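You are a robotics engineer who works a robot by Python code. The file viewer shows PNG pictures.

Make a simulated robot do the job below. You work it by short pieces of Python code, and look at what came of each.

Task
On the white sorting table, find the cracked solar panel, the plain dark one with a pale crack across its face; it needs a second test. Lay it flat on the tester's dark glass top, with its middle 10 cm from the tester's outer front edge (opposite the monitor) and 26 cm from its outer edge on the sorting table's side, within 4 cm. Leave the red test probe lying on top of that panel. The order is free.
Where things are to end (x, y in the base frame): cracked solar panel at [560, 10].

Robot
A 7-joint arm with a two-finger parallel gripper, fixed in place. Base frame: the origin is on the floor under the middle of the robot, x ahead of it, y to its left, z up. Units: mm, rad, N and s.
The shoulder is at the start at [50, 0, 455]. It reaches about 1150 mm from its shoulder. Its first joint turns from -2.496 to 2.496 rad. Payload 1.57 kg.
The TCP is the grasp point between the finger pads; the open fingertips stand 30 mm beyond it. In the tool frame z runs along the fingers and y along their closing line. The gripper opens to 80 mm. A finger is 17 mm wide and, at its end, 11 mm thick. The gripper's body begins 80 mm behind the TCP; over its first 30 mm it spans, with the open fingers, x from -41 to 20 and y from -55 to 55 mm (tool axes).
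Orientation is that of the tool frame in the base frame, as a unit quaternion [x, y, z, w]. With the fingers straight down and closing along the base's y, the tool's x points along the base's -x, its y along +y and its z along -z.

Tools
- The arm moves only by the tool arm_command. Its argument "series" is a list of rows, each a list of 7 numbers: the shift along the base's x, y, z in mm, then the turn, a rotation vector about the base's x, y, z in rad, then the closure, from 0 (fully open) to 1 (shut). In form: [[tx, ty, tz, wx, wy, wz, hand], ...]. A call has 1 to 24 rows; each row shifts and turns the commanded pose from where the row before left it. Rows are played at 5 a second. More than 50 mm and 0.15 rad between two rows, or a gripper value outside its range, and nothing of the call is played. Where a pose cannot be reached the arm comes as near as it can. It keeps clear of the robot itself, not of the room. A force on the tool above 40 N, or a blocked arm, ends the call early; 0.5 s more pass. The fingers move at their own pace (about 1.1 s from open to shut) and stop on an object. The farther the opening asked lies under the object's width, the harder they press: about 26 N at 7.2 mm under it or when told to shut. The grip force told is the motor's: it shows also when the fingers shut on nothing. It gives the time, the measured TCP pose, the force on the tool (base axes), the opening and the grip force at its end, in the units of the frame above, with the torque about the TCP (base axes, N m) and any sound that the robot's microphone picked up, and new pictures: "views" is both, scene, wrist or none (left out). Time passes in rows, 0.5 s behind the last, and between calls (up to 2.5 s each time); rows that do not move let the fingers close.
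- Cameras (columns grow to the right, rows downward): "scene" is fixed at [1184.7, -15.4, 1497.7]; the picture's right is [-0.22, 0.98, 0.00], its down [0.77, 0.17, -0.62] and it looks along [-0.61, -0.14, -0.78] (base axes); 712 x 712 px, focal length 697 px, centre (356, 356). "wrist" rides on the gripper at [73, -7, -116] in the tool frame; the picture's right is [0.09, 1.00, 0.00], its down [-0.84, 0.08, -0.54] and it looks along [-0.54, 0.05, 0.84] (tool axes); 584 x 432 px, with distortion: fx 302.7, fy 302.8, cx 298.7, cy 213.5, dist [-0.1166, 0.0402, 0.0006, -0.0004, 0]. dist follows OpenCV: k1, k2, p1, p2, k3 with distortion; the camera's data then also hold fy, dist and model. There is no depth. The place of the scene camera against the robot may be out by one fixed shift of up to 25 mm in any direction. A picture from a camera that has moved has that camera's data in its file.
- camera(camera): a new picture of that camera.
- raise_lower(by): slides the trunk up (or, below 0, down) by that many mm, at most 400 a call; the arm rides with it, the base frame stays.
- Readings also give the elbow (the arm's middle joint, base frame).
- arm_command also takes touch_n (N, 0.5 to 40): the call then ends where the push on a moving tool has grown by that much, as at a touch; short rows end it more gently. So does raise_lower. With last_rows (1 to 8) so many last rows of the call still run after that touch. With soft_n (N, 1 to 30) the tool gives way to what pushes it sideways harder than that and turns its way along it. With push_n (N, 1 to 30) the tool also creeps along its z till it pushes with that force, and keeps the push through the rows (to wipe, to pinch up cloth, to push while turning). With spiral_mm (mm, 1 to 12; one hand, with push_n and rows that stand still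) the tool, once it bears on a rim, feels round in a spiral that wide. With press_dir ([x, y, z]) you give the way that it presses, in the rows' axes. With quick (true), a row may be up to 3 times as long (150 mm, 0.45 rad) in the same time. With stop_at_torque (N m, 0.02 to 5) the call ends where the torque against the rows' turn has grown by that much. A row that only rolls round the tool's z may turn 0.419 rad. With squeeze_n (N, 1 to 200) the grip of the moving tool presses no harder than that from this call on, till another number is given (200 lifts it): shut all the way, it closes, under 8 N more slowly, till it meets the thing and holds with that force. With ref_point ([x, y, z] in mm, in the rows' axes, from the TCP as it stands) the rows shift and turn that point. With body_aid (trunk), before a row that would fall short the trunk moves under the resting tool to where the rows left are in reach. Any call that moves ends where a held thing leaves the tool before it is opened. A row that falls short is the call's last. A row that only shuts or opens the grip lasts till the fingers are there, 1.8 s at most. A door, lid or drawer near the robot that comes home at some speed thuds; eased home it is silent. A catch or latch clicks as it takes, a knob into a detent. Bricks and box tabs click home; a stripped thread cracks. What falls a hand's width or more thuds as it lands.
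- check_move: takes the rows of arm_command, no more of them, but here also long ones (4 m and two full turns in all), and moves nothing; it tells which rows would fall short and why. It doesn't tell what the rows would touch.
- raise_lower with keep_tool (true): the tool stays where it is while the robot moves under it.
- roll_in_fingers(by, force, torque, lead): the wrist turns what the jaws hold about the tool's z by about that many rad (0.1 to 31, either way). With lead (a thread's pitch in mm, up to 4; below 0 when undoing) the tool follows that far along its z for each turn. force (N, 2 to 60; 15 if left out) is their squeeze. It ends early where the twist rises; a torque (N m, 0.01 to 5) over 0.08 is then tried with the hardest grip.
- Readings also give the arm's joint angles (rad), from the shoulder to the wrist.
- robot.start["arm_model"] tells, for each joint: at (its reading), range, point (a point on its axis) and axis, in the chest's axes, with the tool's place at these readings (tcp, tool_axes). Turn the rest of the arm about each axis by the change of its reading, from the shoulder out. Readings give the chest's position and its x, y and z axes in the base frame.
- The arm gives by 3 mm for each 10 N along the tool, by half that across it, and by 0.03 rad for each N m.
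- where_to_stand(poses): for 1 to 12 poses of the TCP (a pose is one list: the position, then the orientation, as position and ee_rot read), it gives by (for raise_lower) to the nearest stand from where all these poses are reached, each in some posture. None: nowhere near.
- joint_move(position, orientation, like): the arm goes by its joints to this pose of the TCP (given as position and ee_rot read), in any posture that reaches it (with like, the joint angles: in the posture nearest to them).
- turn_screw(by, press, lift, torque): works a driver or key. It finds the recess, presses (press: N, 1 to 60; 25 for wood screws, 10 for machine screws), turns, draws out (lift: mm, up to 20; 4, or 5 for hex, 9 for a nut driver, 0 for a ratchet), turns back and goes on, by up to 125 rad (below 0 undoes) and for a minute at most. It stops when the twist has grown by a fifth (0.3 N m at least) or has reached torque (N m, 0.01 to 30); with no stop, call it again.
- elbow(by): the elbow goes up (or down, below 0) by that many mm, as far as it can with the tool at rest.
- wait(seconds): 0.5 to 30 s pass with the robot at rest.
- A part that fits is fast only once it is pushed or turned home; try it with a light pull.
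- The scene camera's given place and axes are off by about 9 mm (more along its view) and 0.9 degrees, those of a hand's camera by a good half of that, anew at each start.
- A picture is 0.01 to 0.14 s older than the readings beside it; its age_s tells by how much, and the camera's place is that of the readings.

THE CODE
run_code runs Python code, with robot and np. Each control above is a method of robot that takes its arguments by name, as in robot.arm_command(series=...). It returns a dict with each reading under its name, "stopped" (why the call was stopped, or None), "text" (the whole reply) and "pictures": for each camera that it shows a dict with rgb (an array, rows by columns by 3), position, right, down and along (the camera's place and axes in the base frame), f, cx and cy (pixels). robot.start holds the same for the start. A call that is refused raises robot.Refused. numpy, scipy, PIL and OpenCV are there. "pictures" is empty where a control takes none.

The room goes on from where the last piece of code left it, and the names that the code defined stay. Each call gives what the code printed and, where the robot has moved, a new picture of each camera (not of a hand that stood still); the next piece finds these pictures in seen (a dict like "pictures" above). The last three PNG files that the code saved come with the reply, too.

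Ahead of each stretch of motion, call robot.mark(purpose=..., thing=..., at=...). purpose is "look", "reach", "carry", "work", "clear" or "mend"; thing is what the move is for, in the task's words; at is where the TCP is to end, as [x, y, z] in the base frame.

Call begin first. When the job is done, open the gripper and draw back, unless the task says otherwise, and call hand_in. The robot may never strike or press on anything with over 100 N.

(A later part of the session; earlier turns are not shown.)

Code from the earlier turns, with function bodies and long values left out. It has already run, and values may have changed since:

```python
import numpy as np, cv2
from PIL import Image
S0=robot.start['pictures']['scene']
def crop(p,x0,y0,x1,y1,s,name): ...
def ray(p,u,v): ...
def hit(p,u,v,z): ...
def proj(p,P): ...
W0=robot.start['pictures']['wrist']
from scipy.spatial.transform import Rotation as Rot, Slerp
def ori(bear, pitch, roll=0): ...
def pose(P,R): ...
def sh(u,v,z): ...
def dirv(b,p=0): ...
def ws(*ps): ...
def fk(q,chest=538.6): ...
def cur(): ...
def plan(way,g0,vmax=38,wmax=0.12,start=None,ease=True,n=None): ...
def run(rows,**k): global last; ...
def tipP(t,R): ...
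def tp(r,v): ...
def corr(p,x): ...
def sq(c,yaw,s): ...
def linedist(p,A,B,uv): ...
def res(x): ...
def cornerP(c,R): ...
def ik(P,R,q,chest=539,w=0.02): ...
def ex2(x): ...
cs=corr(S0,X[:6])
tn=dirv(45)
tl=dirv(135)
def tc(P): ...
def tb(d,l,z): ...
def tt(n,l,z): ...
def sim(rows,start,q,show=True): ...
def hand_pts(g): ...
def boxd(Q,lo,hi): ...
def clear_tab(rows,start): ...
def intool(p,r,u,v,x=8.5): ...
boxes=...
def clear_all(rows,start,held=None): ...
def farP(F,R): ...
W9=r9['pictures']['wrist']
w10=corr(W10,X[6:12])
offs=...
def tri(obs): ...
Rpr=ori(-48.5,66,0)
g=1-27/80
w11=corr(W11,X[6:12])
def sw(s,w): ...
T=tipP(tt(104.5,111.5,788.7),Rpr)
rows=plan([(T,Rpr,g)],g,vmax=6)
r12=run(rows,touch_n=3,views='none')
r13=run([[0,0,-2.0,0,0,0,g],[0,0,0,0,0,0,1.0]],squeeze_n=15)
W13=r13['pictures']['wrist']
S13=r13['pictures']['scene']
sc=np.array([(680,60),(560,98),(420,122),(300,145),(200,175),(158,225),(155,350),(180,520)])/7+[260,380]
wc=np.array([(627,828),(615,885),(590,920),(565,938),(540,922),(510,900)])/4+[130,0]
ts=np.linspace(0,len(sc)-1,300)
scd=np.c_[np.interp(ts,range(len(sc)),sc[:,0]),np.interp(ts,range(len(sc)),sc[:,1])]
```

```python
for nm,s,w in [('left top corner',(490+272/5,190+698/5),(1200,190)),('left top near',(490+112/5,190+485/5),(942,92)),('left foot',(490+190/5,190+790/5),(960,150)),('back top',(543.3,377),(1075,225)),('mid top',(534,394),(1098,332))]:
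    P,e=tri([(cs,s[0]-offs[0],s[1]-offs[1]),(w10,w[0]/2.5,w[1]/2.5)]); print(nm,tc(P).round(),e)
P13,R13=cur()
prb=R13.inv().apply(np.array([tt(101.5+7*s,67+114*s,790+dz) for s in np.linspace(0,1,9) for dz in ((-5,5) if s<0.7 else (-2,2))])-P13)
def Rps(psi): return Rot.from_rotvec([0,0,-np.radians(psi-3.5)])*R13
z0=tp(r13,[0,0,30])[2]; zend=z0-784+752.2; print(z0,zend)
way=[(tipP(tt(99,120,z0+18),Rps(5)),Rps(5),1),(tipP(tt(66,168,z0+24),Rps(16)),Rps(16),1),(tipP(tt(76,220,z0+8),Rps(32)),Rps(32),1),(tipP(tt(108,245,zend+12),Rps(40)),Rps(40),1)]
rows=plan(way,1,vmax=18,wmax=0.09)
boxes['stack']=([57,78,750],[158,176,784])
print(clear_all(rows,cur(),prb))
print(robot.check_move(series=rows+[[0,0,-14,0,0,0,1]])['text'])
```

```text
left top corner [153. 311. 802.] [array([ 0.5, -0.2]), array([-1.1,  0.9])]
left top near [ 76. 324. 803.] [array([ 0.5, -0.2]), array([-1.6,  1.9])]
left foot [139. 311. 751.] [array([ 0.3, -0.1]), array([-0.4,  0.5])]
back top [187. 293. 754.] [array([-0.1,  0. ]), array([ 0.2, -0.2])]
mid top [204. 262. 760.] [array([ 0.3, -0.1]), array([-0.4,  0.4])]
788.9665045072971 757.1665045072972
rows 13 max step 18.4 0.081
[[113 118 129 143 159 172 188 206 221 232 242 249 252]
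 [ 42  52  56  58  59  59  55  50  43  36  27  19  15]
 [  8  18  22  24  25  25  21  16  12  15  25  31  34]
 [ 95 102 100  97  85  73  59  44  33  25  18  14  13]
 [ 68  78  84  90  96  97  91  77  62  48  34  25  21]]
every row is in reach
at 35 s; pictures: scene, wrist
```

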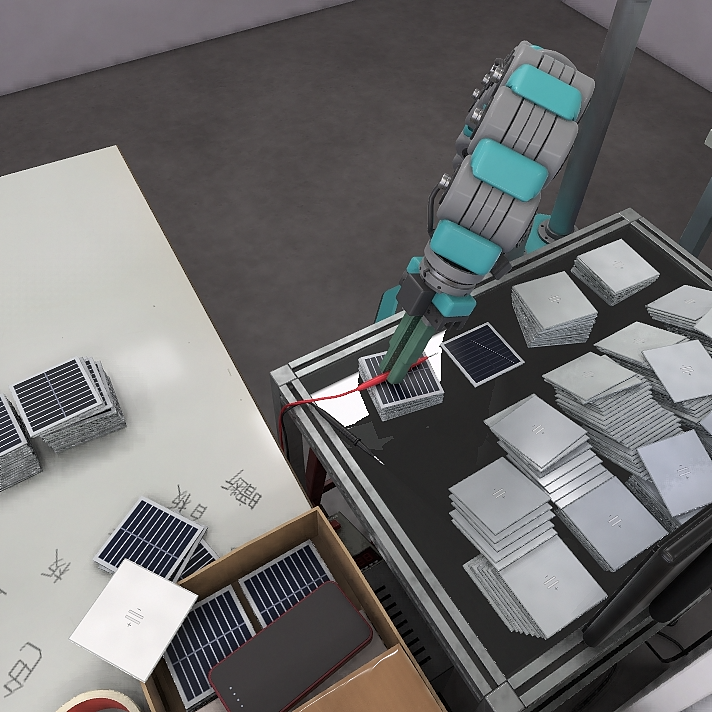

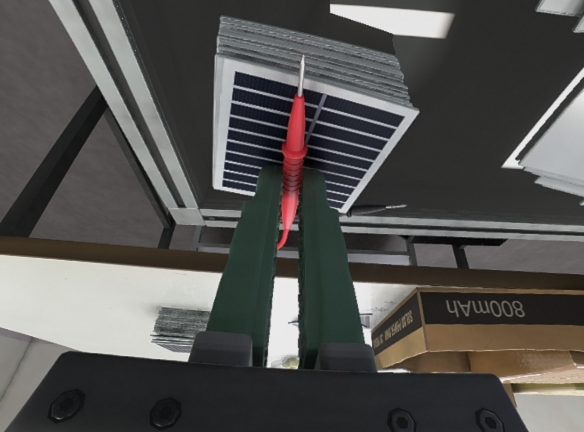

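```python
robot.mark(purpose='carry',thing='red test probe',at=[float(v) for v in tipP(tt(108,245,zend),Rps(40))])
r14=run(rows)
print(tc(tp(r14,[0,0,30])))
W14=r14['pictures']['wrist'];S14=r14['pictures']['scene']
crop(W14,130,0,460,330,4,'a.png')
crop(S14,260,270,560,480,4.6,'b.png')
```

```text
t: 38.2
position: [573.9, 13.9, 796.4]
ee_rot: [0.66, 0.722, -0.138, 0.153]
force: [0.9, 0.2, 0.2]
ft_torque: [0.01, -0.01, 0.03]
gripper_width: 8.2
finger_force: 17.1
joint angles: [0.349, 0.14, -0.309, 0.129, 0.168, 0.684, 1.515]
elbow: [329.6, 95.5, 995.3]
joints allow a turn about the tool's z of: [1.396, -4.538]
trunk travel left (down, up): [-175.0, 35.0]
chest position: [0.6, 0.2, 539.6]
chest axes: [[1.0, 0.0, -0.0017], [0.0, 1.0, -0.0014], [0.0017, 0.0014, 1.0]]
[106.7  244.3  768.95]
at 38 s; pictures: scene, wrist, a.png, b.png
```

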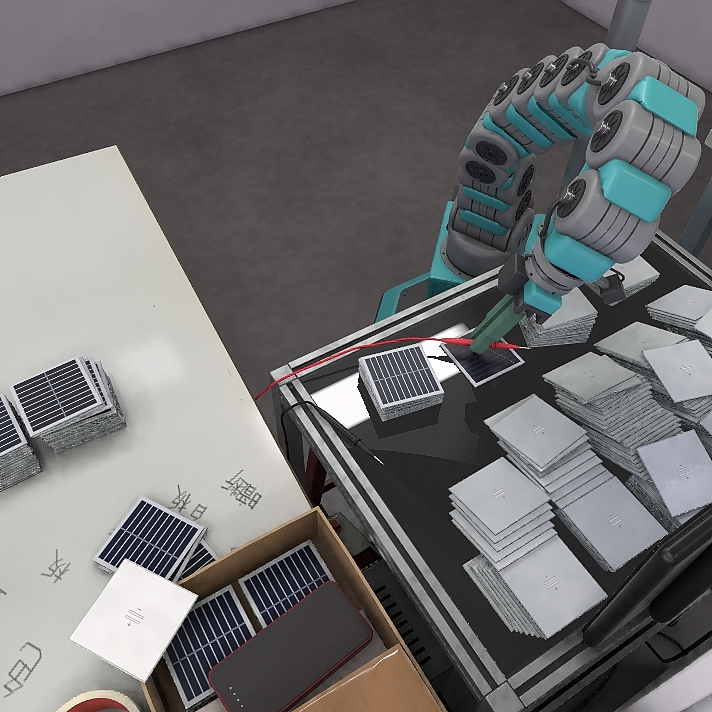

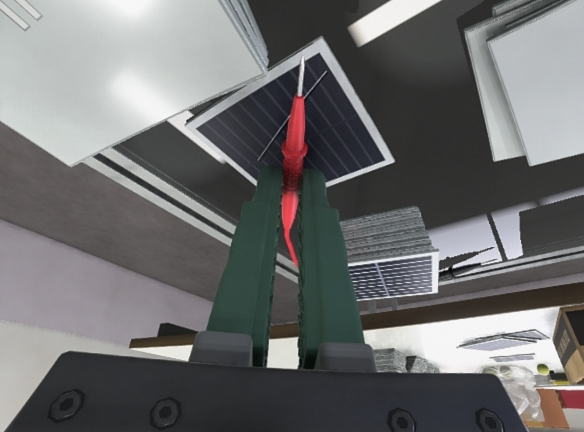

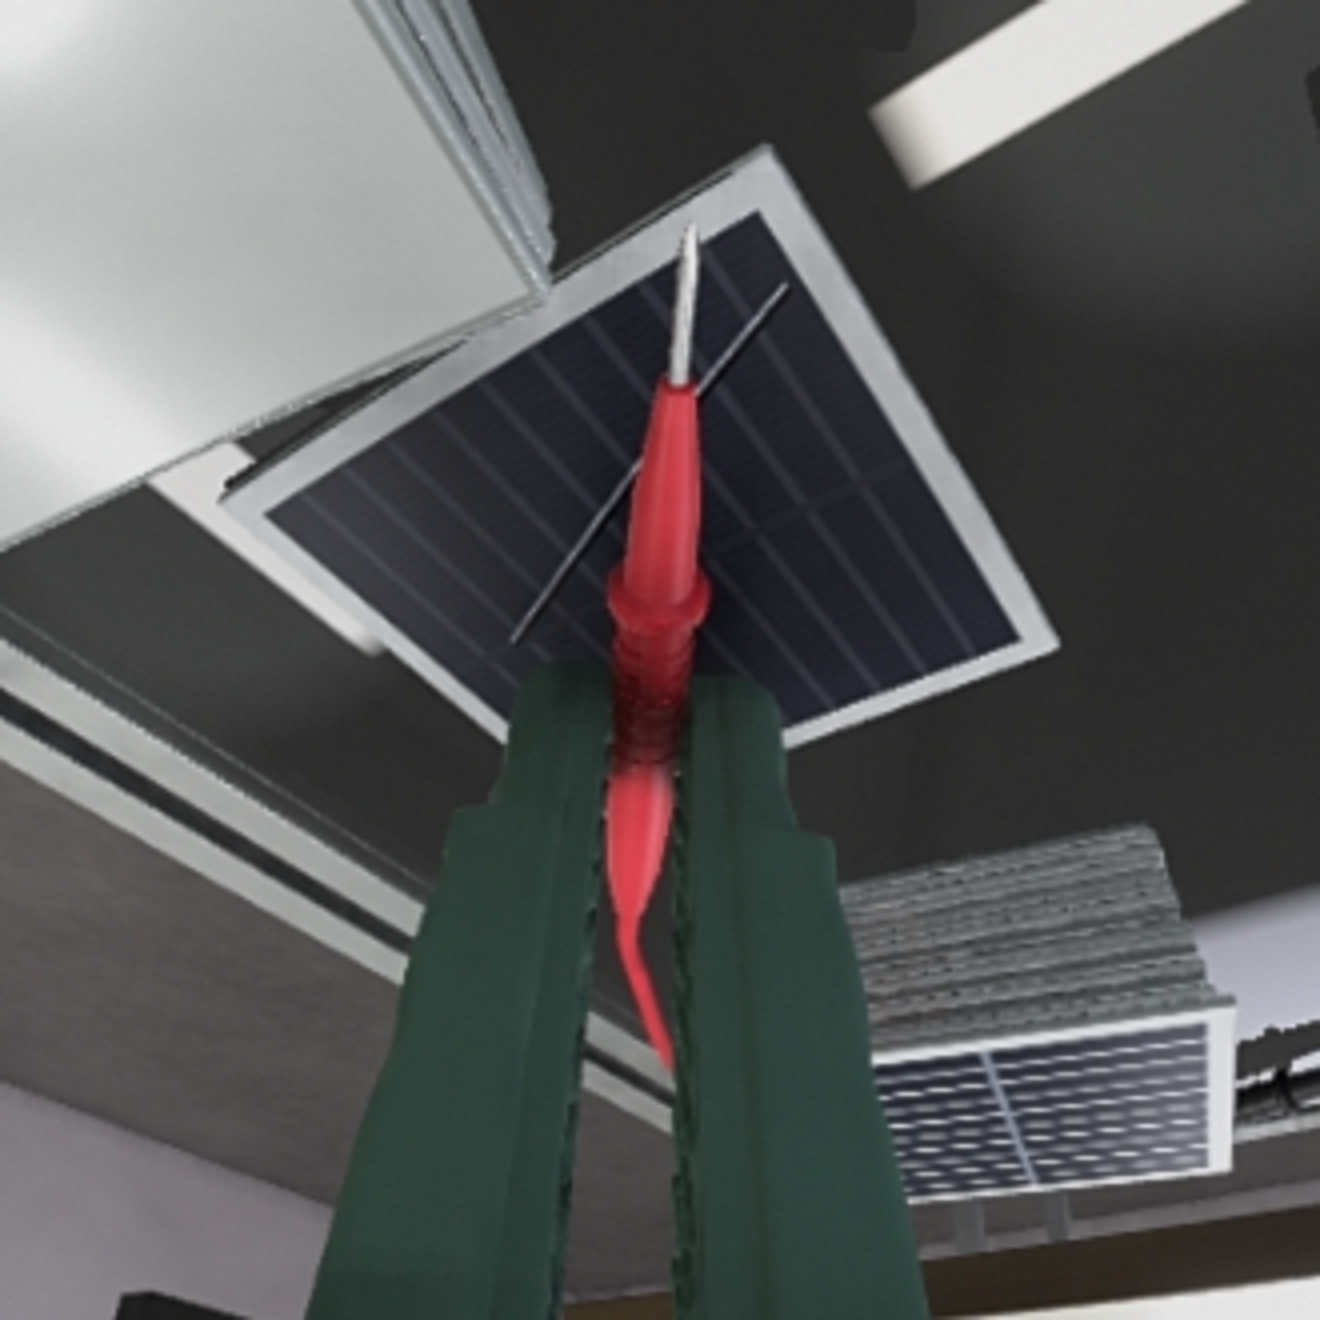

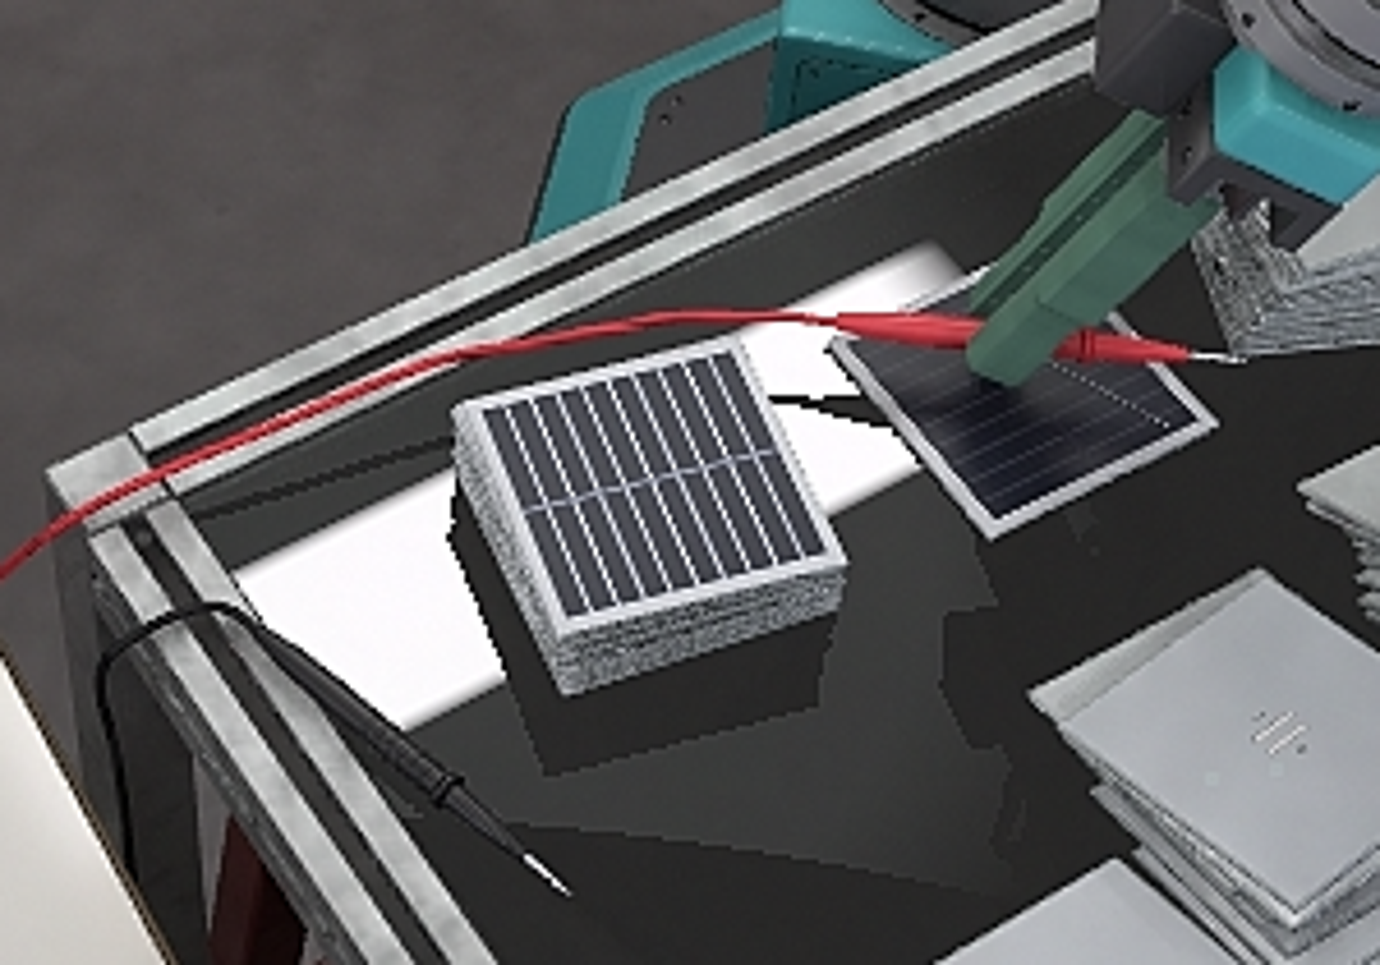

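```python
s=3.5*tn+1.5*tl
rows=[[float(s[0]*k),float(s[1]*k),-d,0,0,0,1] for d,k in ((3,.4),(3.5,.4),(2.5,.2),(1.2,0),(.7,0),(.7,0),(.7,0),(.7,0),(.7,0),(.7,0),(.7,0))]
chk=robot.check_move(series=rows)['text'];print(chk)
if chk.startswith('every'):
    r15=run(rows,touch_n=1.5)
    print(tc(tp(r15,[0,0,30])))
    W15=r15['pictures']['wrist'];S15=r15['pictures']['scene']
    crop(W15,130,0,460,330,4,'a.png')
    crop(S15,400,290,560,410,8,'b.png')
```

```text
every row is in reach
t: 40.6
position: [575.8, 17.3, 784.1]
ee_rot: [0.66, 0.722, -0.138, 0.153]
force: [-0.2, -0.2, -0.6]
ft_torque: [0.0, -0.02, 0.0]
gripper_width: 8.2
finger_force: 17.6
joint angles: [0.339, 0.136, -0.314, 0.145, 0.178, 0.668, 1.522]
elbow: [328.4, 98.5, 991.3]
joints allow a turn about the tool's z of: [1.396, -4.538]
trunk travel left (down, up): [-175.0, 35.0]
chest position: [0.6, 0.2, 539.5]
chest axes: [[1.0, 0.0, -0.0017], [0.0, 1.0, -0.0015], [0.0017, 0.0015, 1.0]]
stopped in row 10: the force on the tool changed by as much as was asked; the commanded pose now lies on the row's line, as far along as the tool got
[110.45 245.36 756.65]
at 41 s; pictures: scene, wrist, a.png, b.png
```

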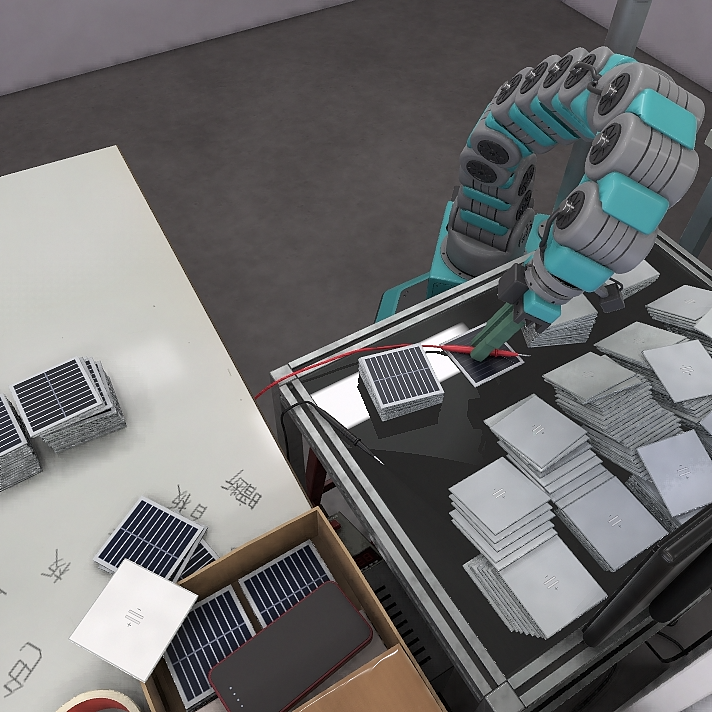

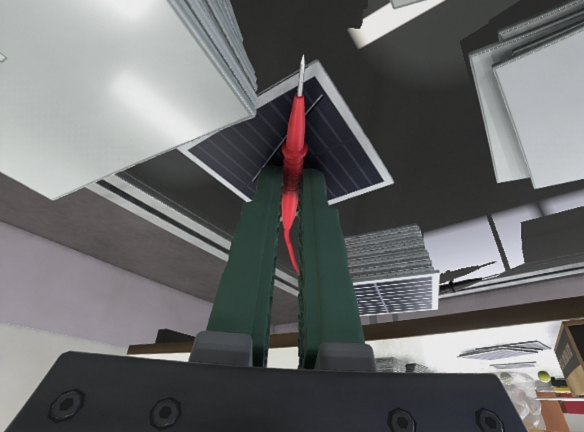

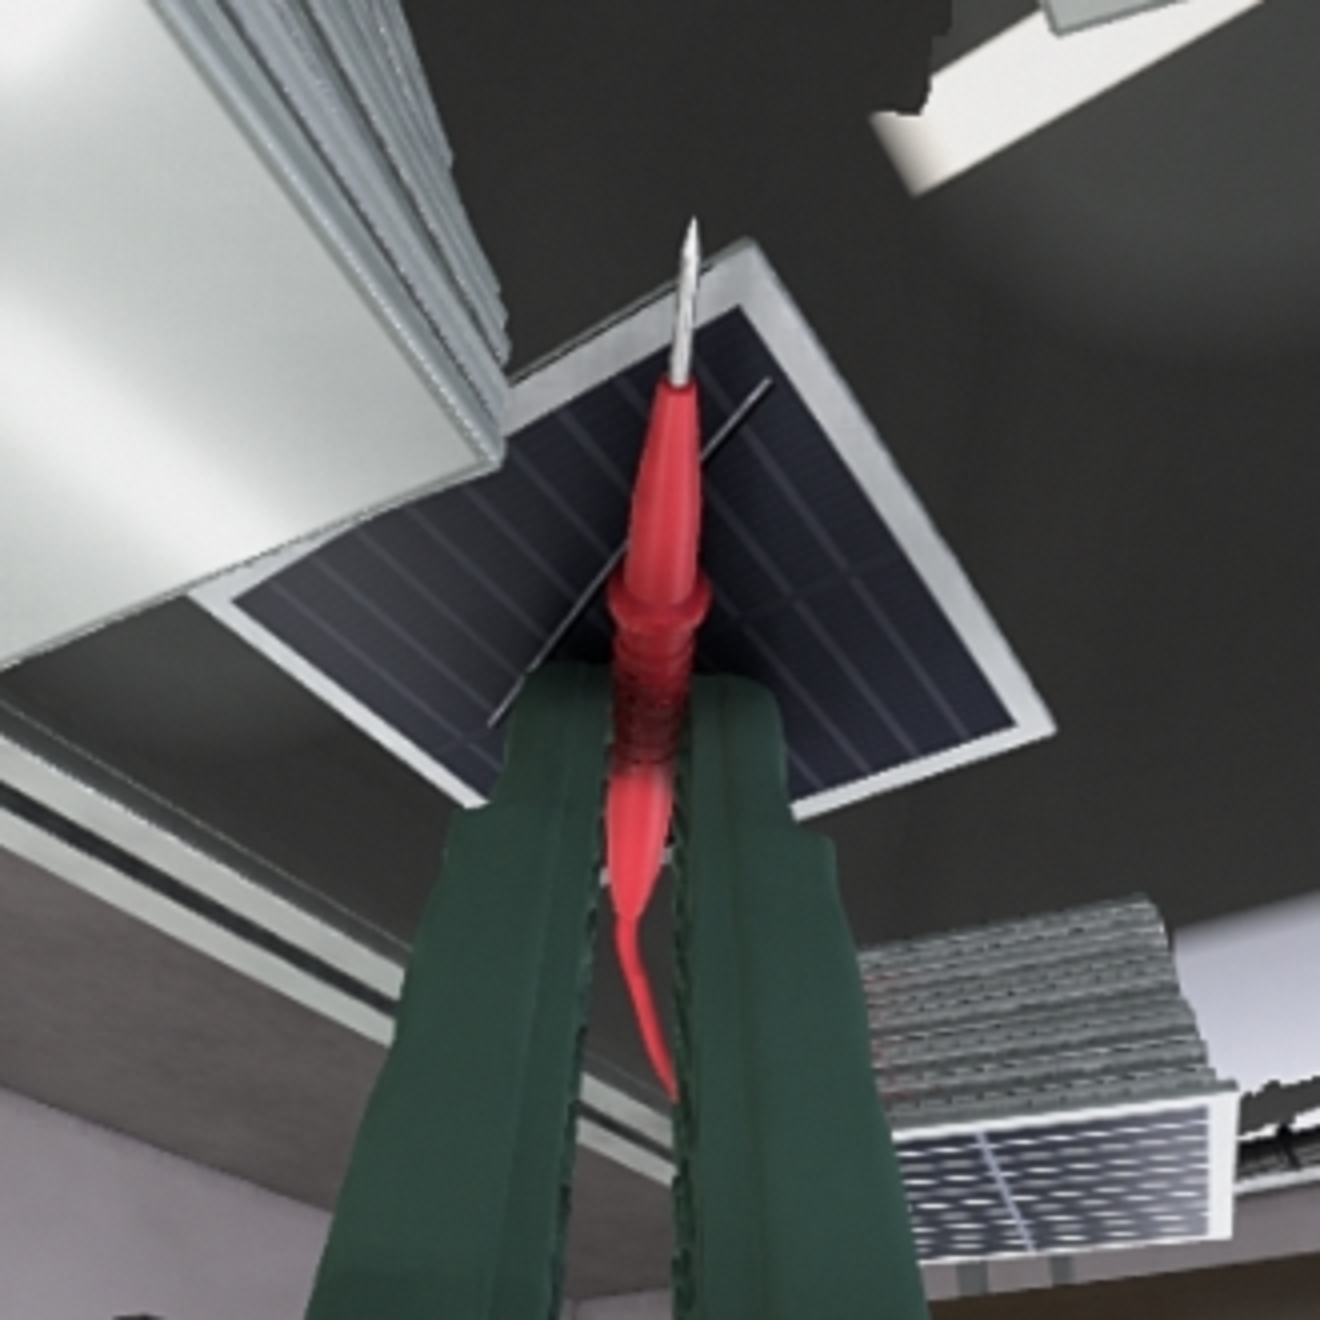

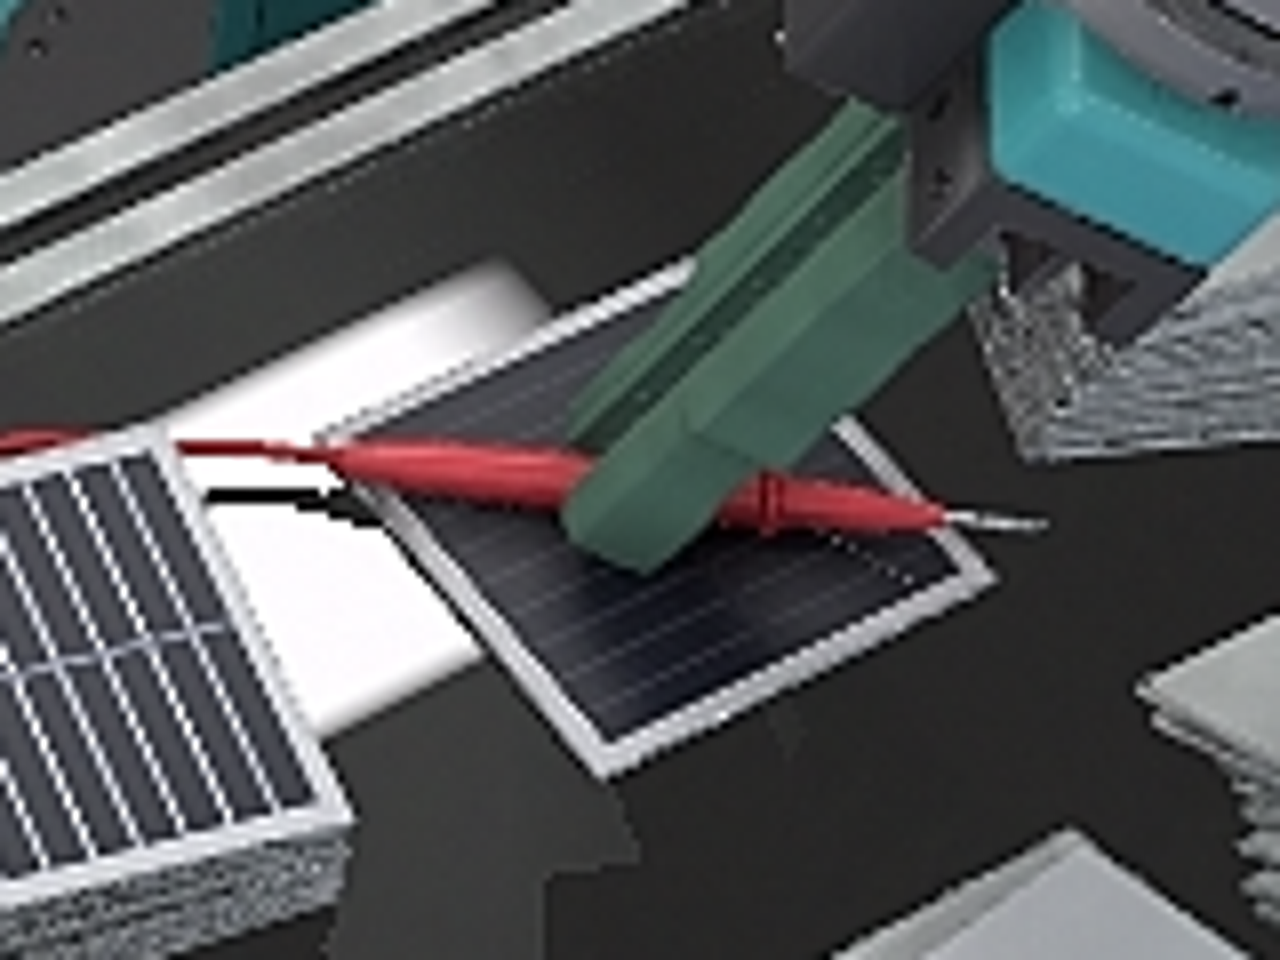

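```python
robot.mark(purpose='clear',thing='red test probe',at=[520,-10,880])
r16=run([[0,0,0.3,0,0,0,1-14/80],[0,0,0.7,0,0,0,1-22/80],[0,0,0,0,0,0,1-22/80]])
W16=r16['pictures']['wrist'];S16=r16['pictures']['scene']
crop(W16,130,0,460,330,4,'a.png')
crop(S16,400,290,560,410,8,'b.png')
```

```text
t: 41.7
position: [576.3, 19.7, 784.1]
ee_rot: [0.66, 0.722, -0.138, 0.154]
force: [0.4, 0.0, -0.5]
ft_torque: [0.01, -0.04, 0.0]
gripper_width: 22.1
finger_force: 0.1
joint angles: [0.339, 0.136, -0.314, 0.143, 0.176, 0.67, 1.524]
elbow: [326.4, 99.8, 990.5]
joints allow a turn about the tool's z of: [1.396, -4.538]
trunk travel left (down, up): [-175.0, 35.0]
chest position: [0.7, 0.2, 539.5]
chest axes: [[1.0, 0.0, -0.0018], [0.0, 1.0, -0.0015], [0.0018, 0.0015, 1.0]]
at 42 s; pictures: scene, wrist, a.png, b.png
```

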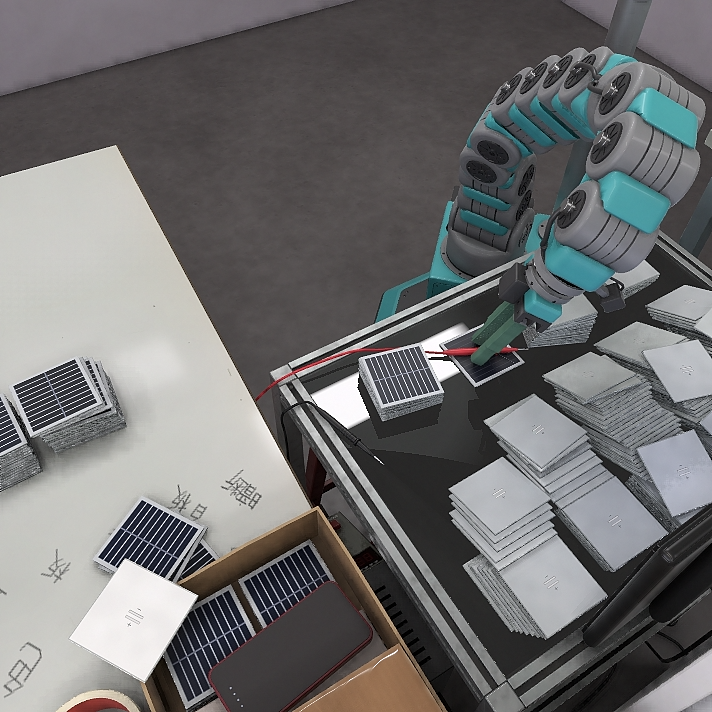

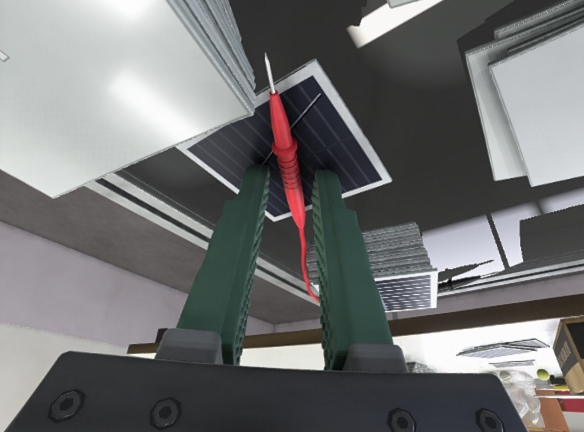

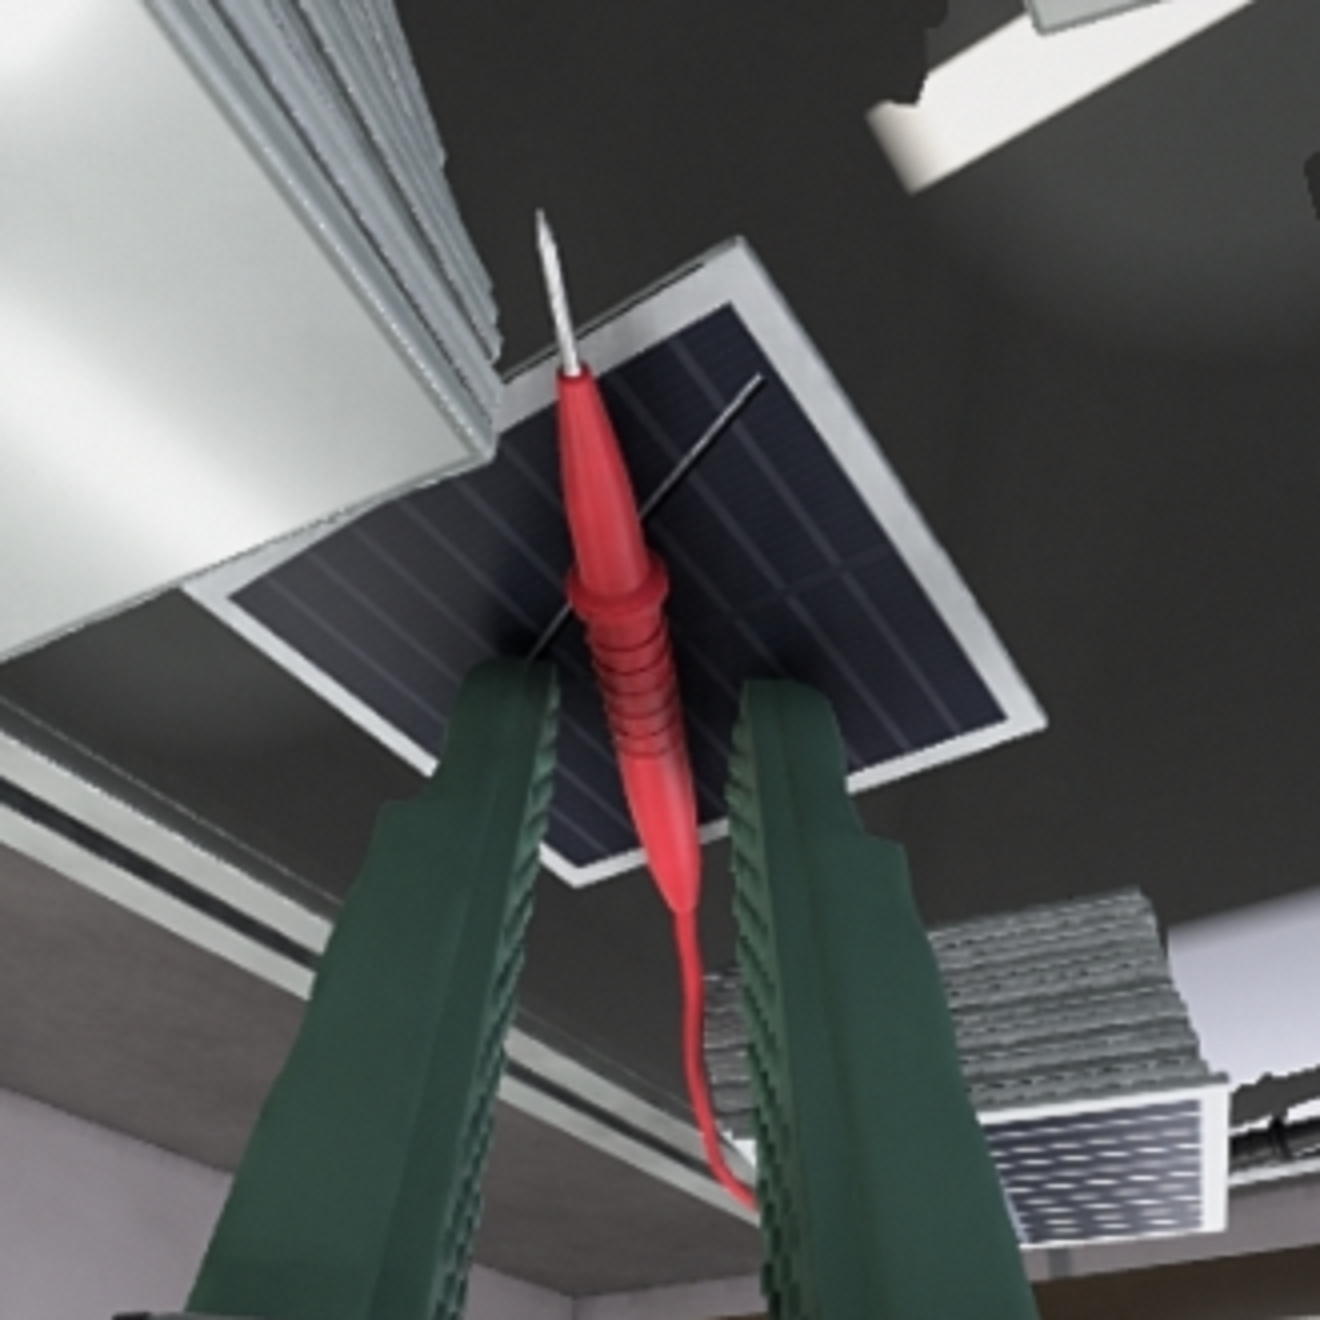

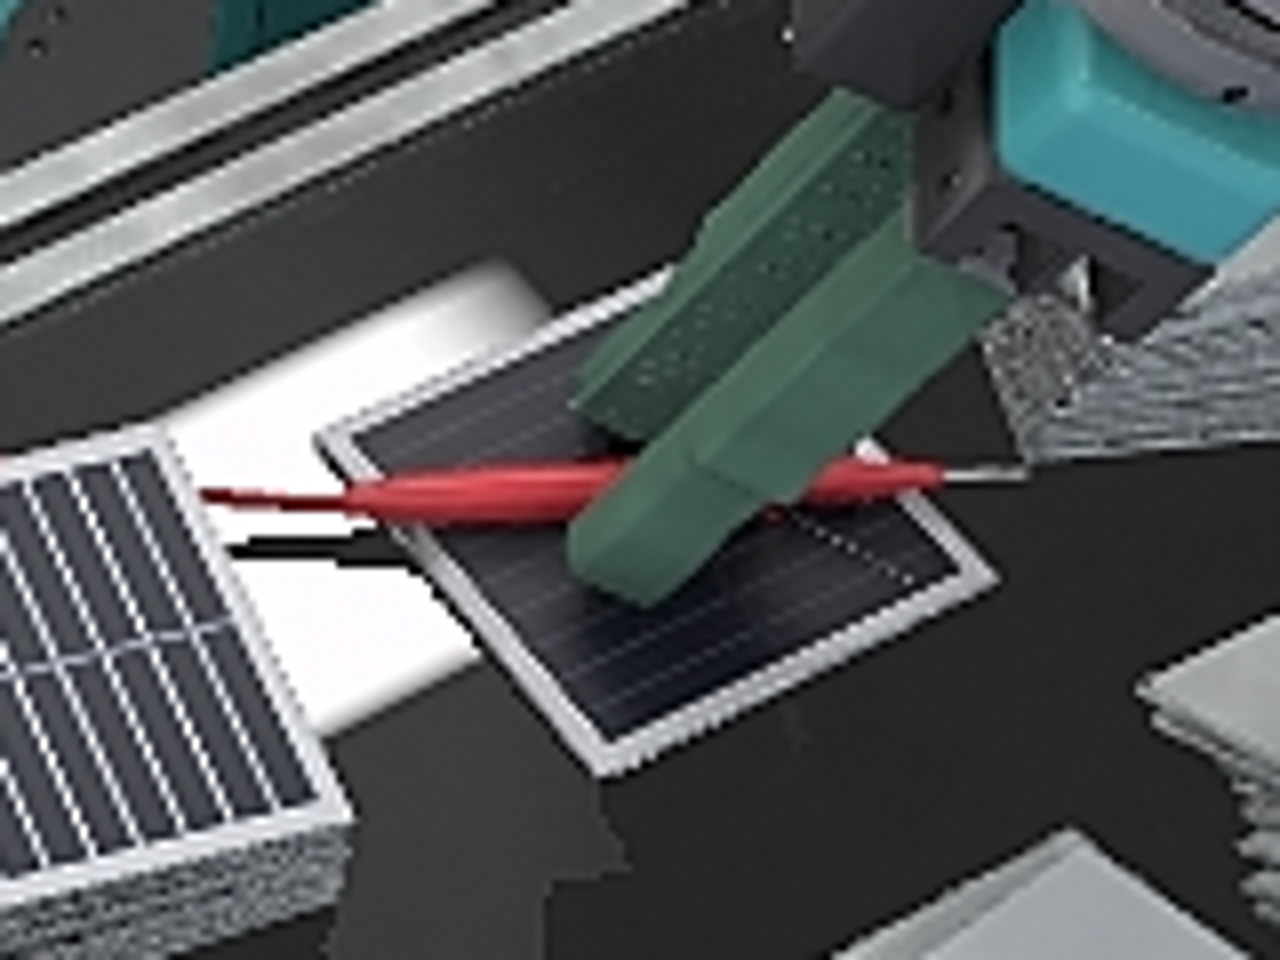

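```python
Wc=robot.camera(camera='wrist')['pictures']['wrist']
def redc(p):
    im=p['rgb'].astype(int); m=(im[...,0]>im[...,1]+60); m[230:]=False; ys,xs=np.nonzero(m); return np.array([xs.mean(),ys.mean(),np.polyfit(ys,xs,1)[0]*57.3])
print(redc(W16),redc(Wc))
P16,R16=cur(); g2=1-22/80
Ru=ori(-78,62,0); Re=ori(-60,58,0)
way=[(P16+[0,0,28],Rot.from_rotvec(-dirv(5)*np.radians(2))*R16,g2),(tipP(tt(85,232,828),Ru),Ru,0.4),(tipP(tt(20,200,868),Re),Re,0)]
rows=plan(way,g2,vmax=24,wmax=0.1)
boxes['left']=([62,310,750],[175,425,803])
print(clear_all(rows,cur()))
chk=robot.check_move(series=rows)['text'];print(chk); print(np.array(rows))
```

```text
[286.72 159.71  11.59] [287.02 159.7   11.51]
rows 9 max step 24.7 0.087
[[272 272 268 260 254 250 246 242 240]
 [ 11  28  49  67  82  94 105 111 113]
 [ 51  51  51  55  63  69  76  80  81]
 [ 23  29  37  52  65  85 107 124 127]
 [ 16  30  48  65  79  95 112 125 132]]
every row is in reach
[[  0.     0.     8.38  -0.01  -0.     0.     0.72]
 [  0.     0.    16.89  -0.02  -0.    -0.     0.72]
 [ -2.33  -6.12  20.54  -0.02  -0.     0.05   0.6 ]
 [ -5.94 -15.48  18.33  -0.02  -0.     0.05   0.46]
 [ -6.1  -15.41  14.13  -0.02  -0.     0.07   0.34]
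 [ -6.93 -17.    12.42  -0.02  -0.01   0.09   0.23]
 [ -7.97 -19.17  10.42  -0.02  -0.01   0.09   0.12]
 [ -6.63 -15.77   6.04  -0.01  -0.01   0.06   0.04]
 [ -3.28  -7.76   2.19  -0.01  -0.     0.03   0.  ]]
at 42 s; pictures: scene, wrist
```

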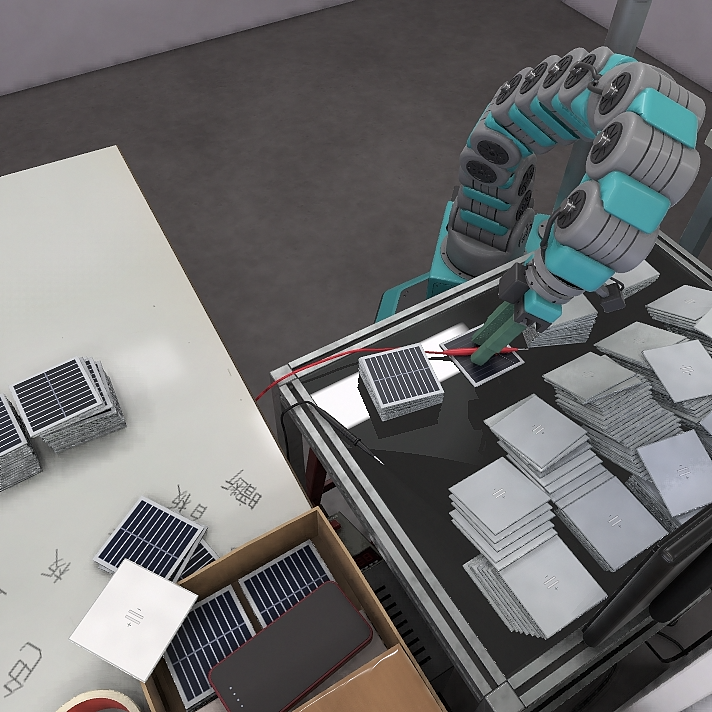

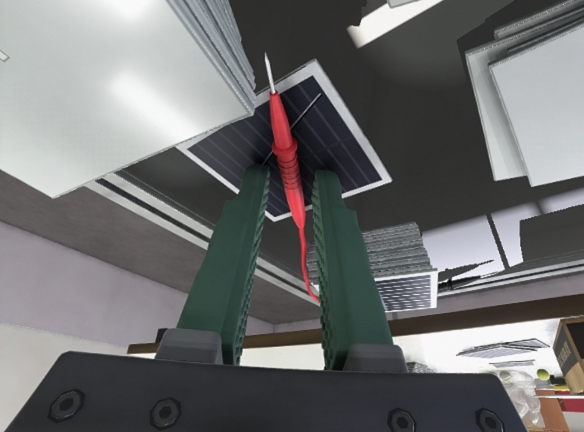

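```python
robot.mark(purpose='clear',thing='red test probe',at=[float(v) for v in tipP(tt(20,200,868),Re)])
r17=run(rows)
W17=r17['pictures']['wrist'];S17=r17['pictures']['scene']
crop(S17,400,290,560,410,8,'a.png')
crop(S17,240,270,600,500,4,'b.png')
d=np.abs(S17['rgb'].astype(int)-S0['rgb']).max(2); Image.fromarray(np.clip(d*3,0,255).astype(np.uint8)).resize((1068,1068)).save('c.png')
```

```text
t: 44.5
position: [536.3, -77.8, 892.9]
ee_rot: [0.481, 0.832, -0.14, 0.24]
force: [0.3, 0.2, -0.4]
ft_torque: [0.04, -0.02, 0.01]
gripper_width: 79.9
finger_force: 0.0
joint angles: [-0.187, 0.065, 0.005, 0.232, -0.552, 0.593, 1.051]
elbow: [231.8, 33.6, 1061.8]
joints allow a turn about the tool's z of: [2.094, -4.189]
trunk travel left (down, up): [-175.0, 35.0]
chest position: [0.3, -0.0, 539.6]
chest axes: [[1.0, 0.0001, -0.0011], [-0.0001, 1.0, -0.0011], [0.0011, 0.0011, 1.0]]
at 45 s; pictures: scene, wrist, a.png, b.png, c.png
```

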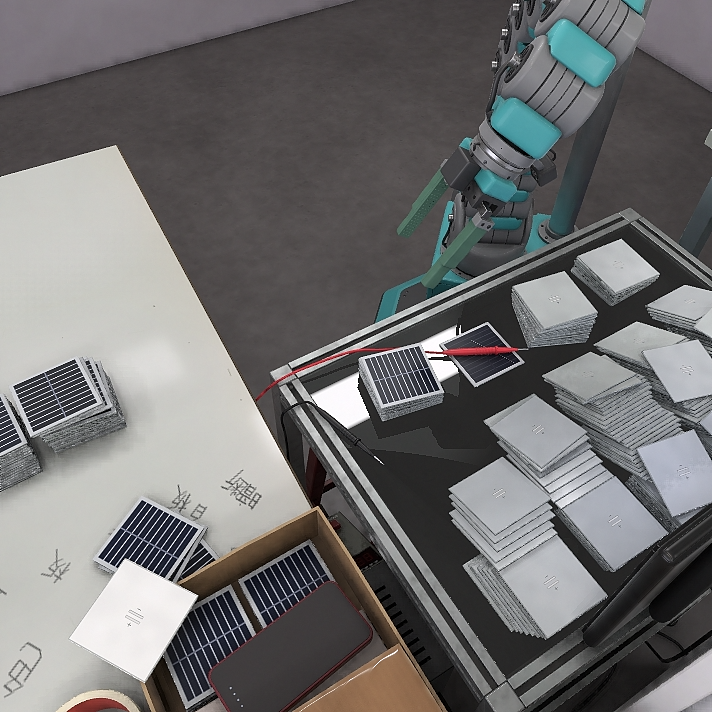

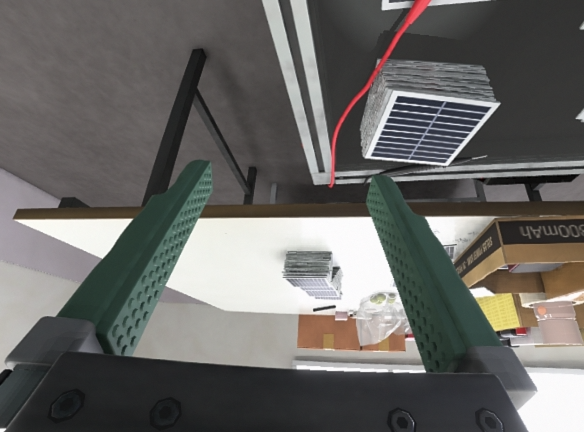

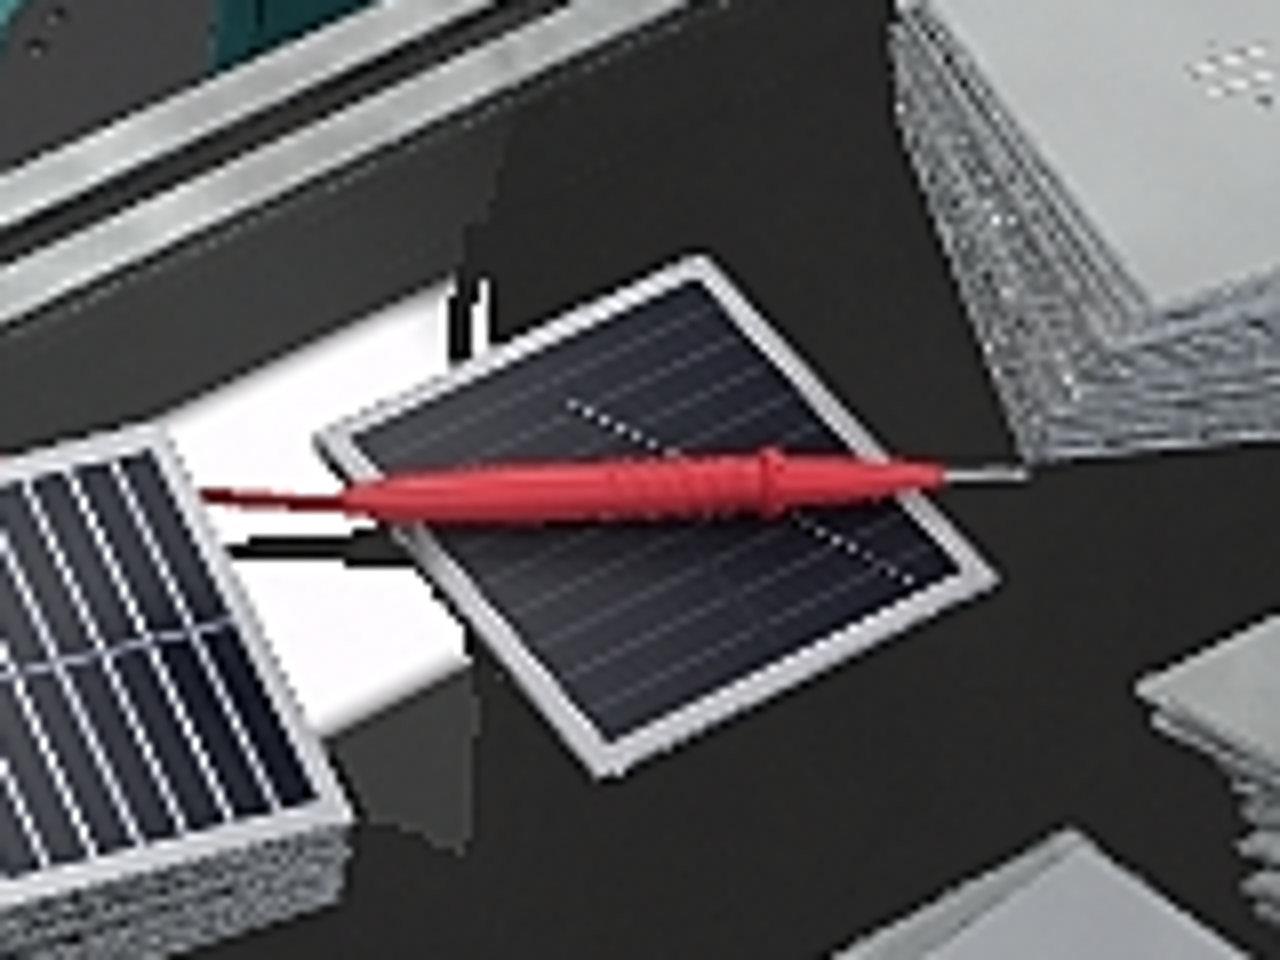

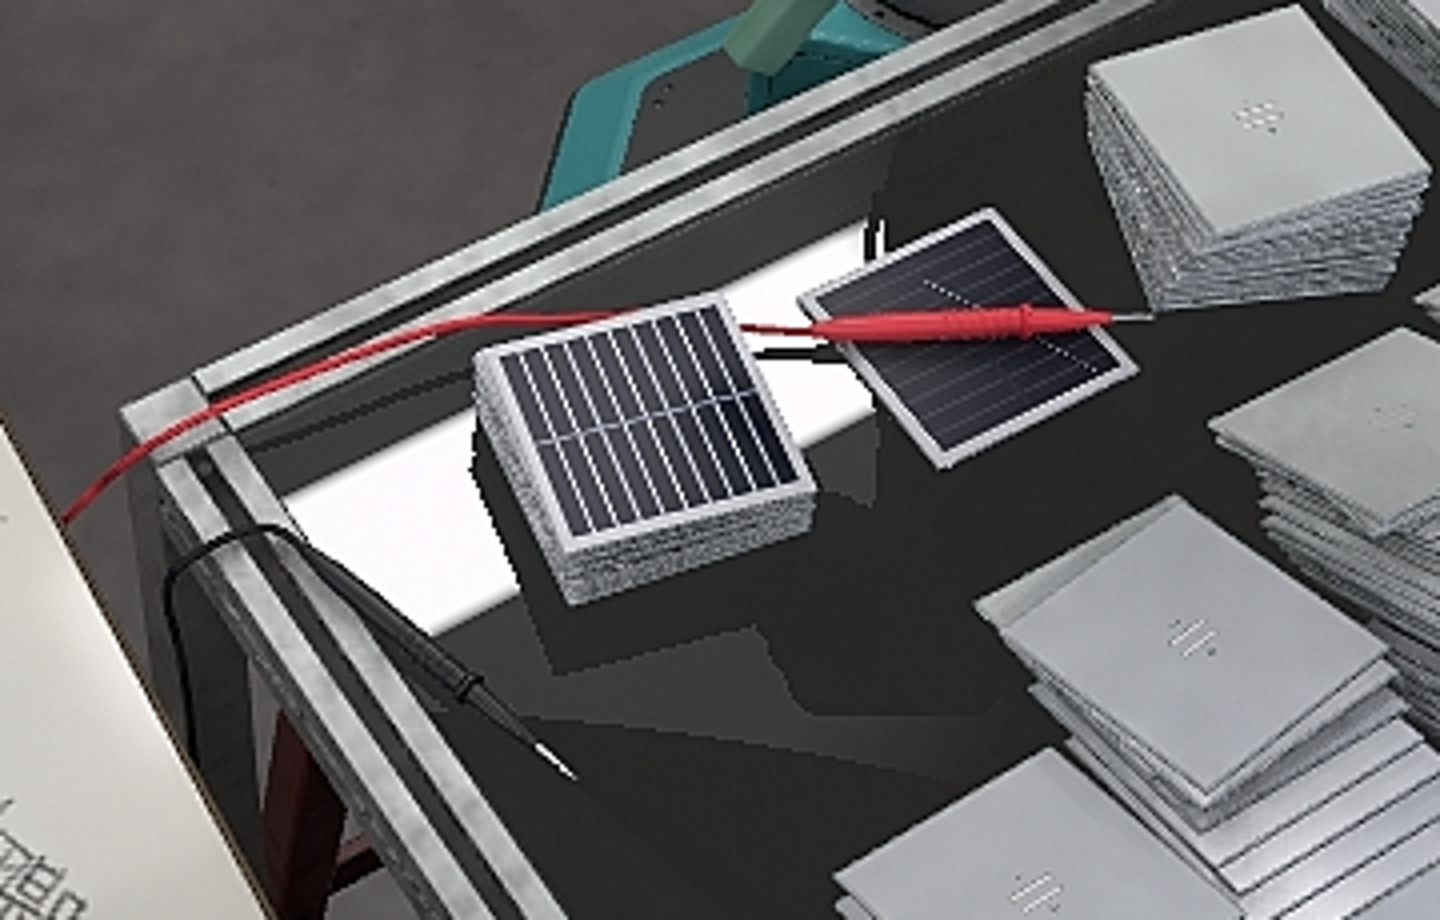

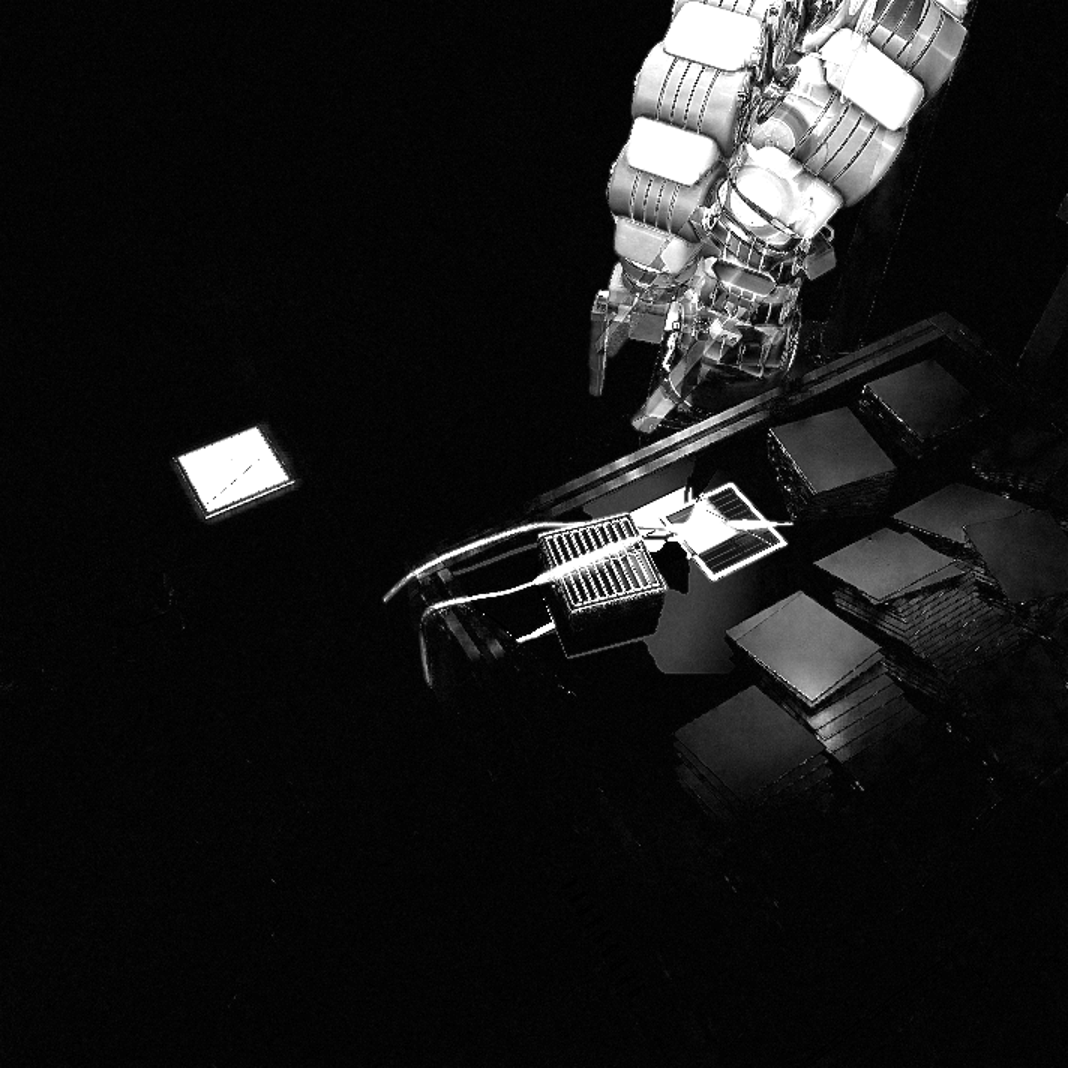

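```python
robot.wait(seconds=2)
S18=robot.camera(camera='scene')['pictures']['scene']
def reds(p):
    im=p['rgb'].astype(int)[335:370,445:520]; m=im[...,0]>im[...,1]+60; ys,xs=np.nonzero(m); return xs.mean()+445.5,ys.mean()+335.5
print(reds(S17),reds(S18))
c=np.mean([hit(cs,400+u/8-offs[0],290+v/8-offs[1],752.1) for u,v in [(312,435),(703,252),(1000,577),(605,778)]],0)
print('panel',c,tc(c),np.linalg.norm(c[:2]-[560,10]))
u,v=reds(S18); print('probe',tc(hit(cs,u-offs[0],v-offs[1],757.5)))
crop(S18,400,290,560,410,8,'a.png')
```

```text
(np.float64(479.9656319290466), np.float64(350.8569844789357)) (np.float64(479.9656319290466), np.float64(350.8569844789357))
panel [575.78  12.96 752.1 ] [115.06 251.64 752.1 ] 16.058676524699475
probe [113.77 248.53 757.5 ]
at 47 s; pictures: scene, wrist, a.png
```

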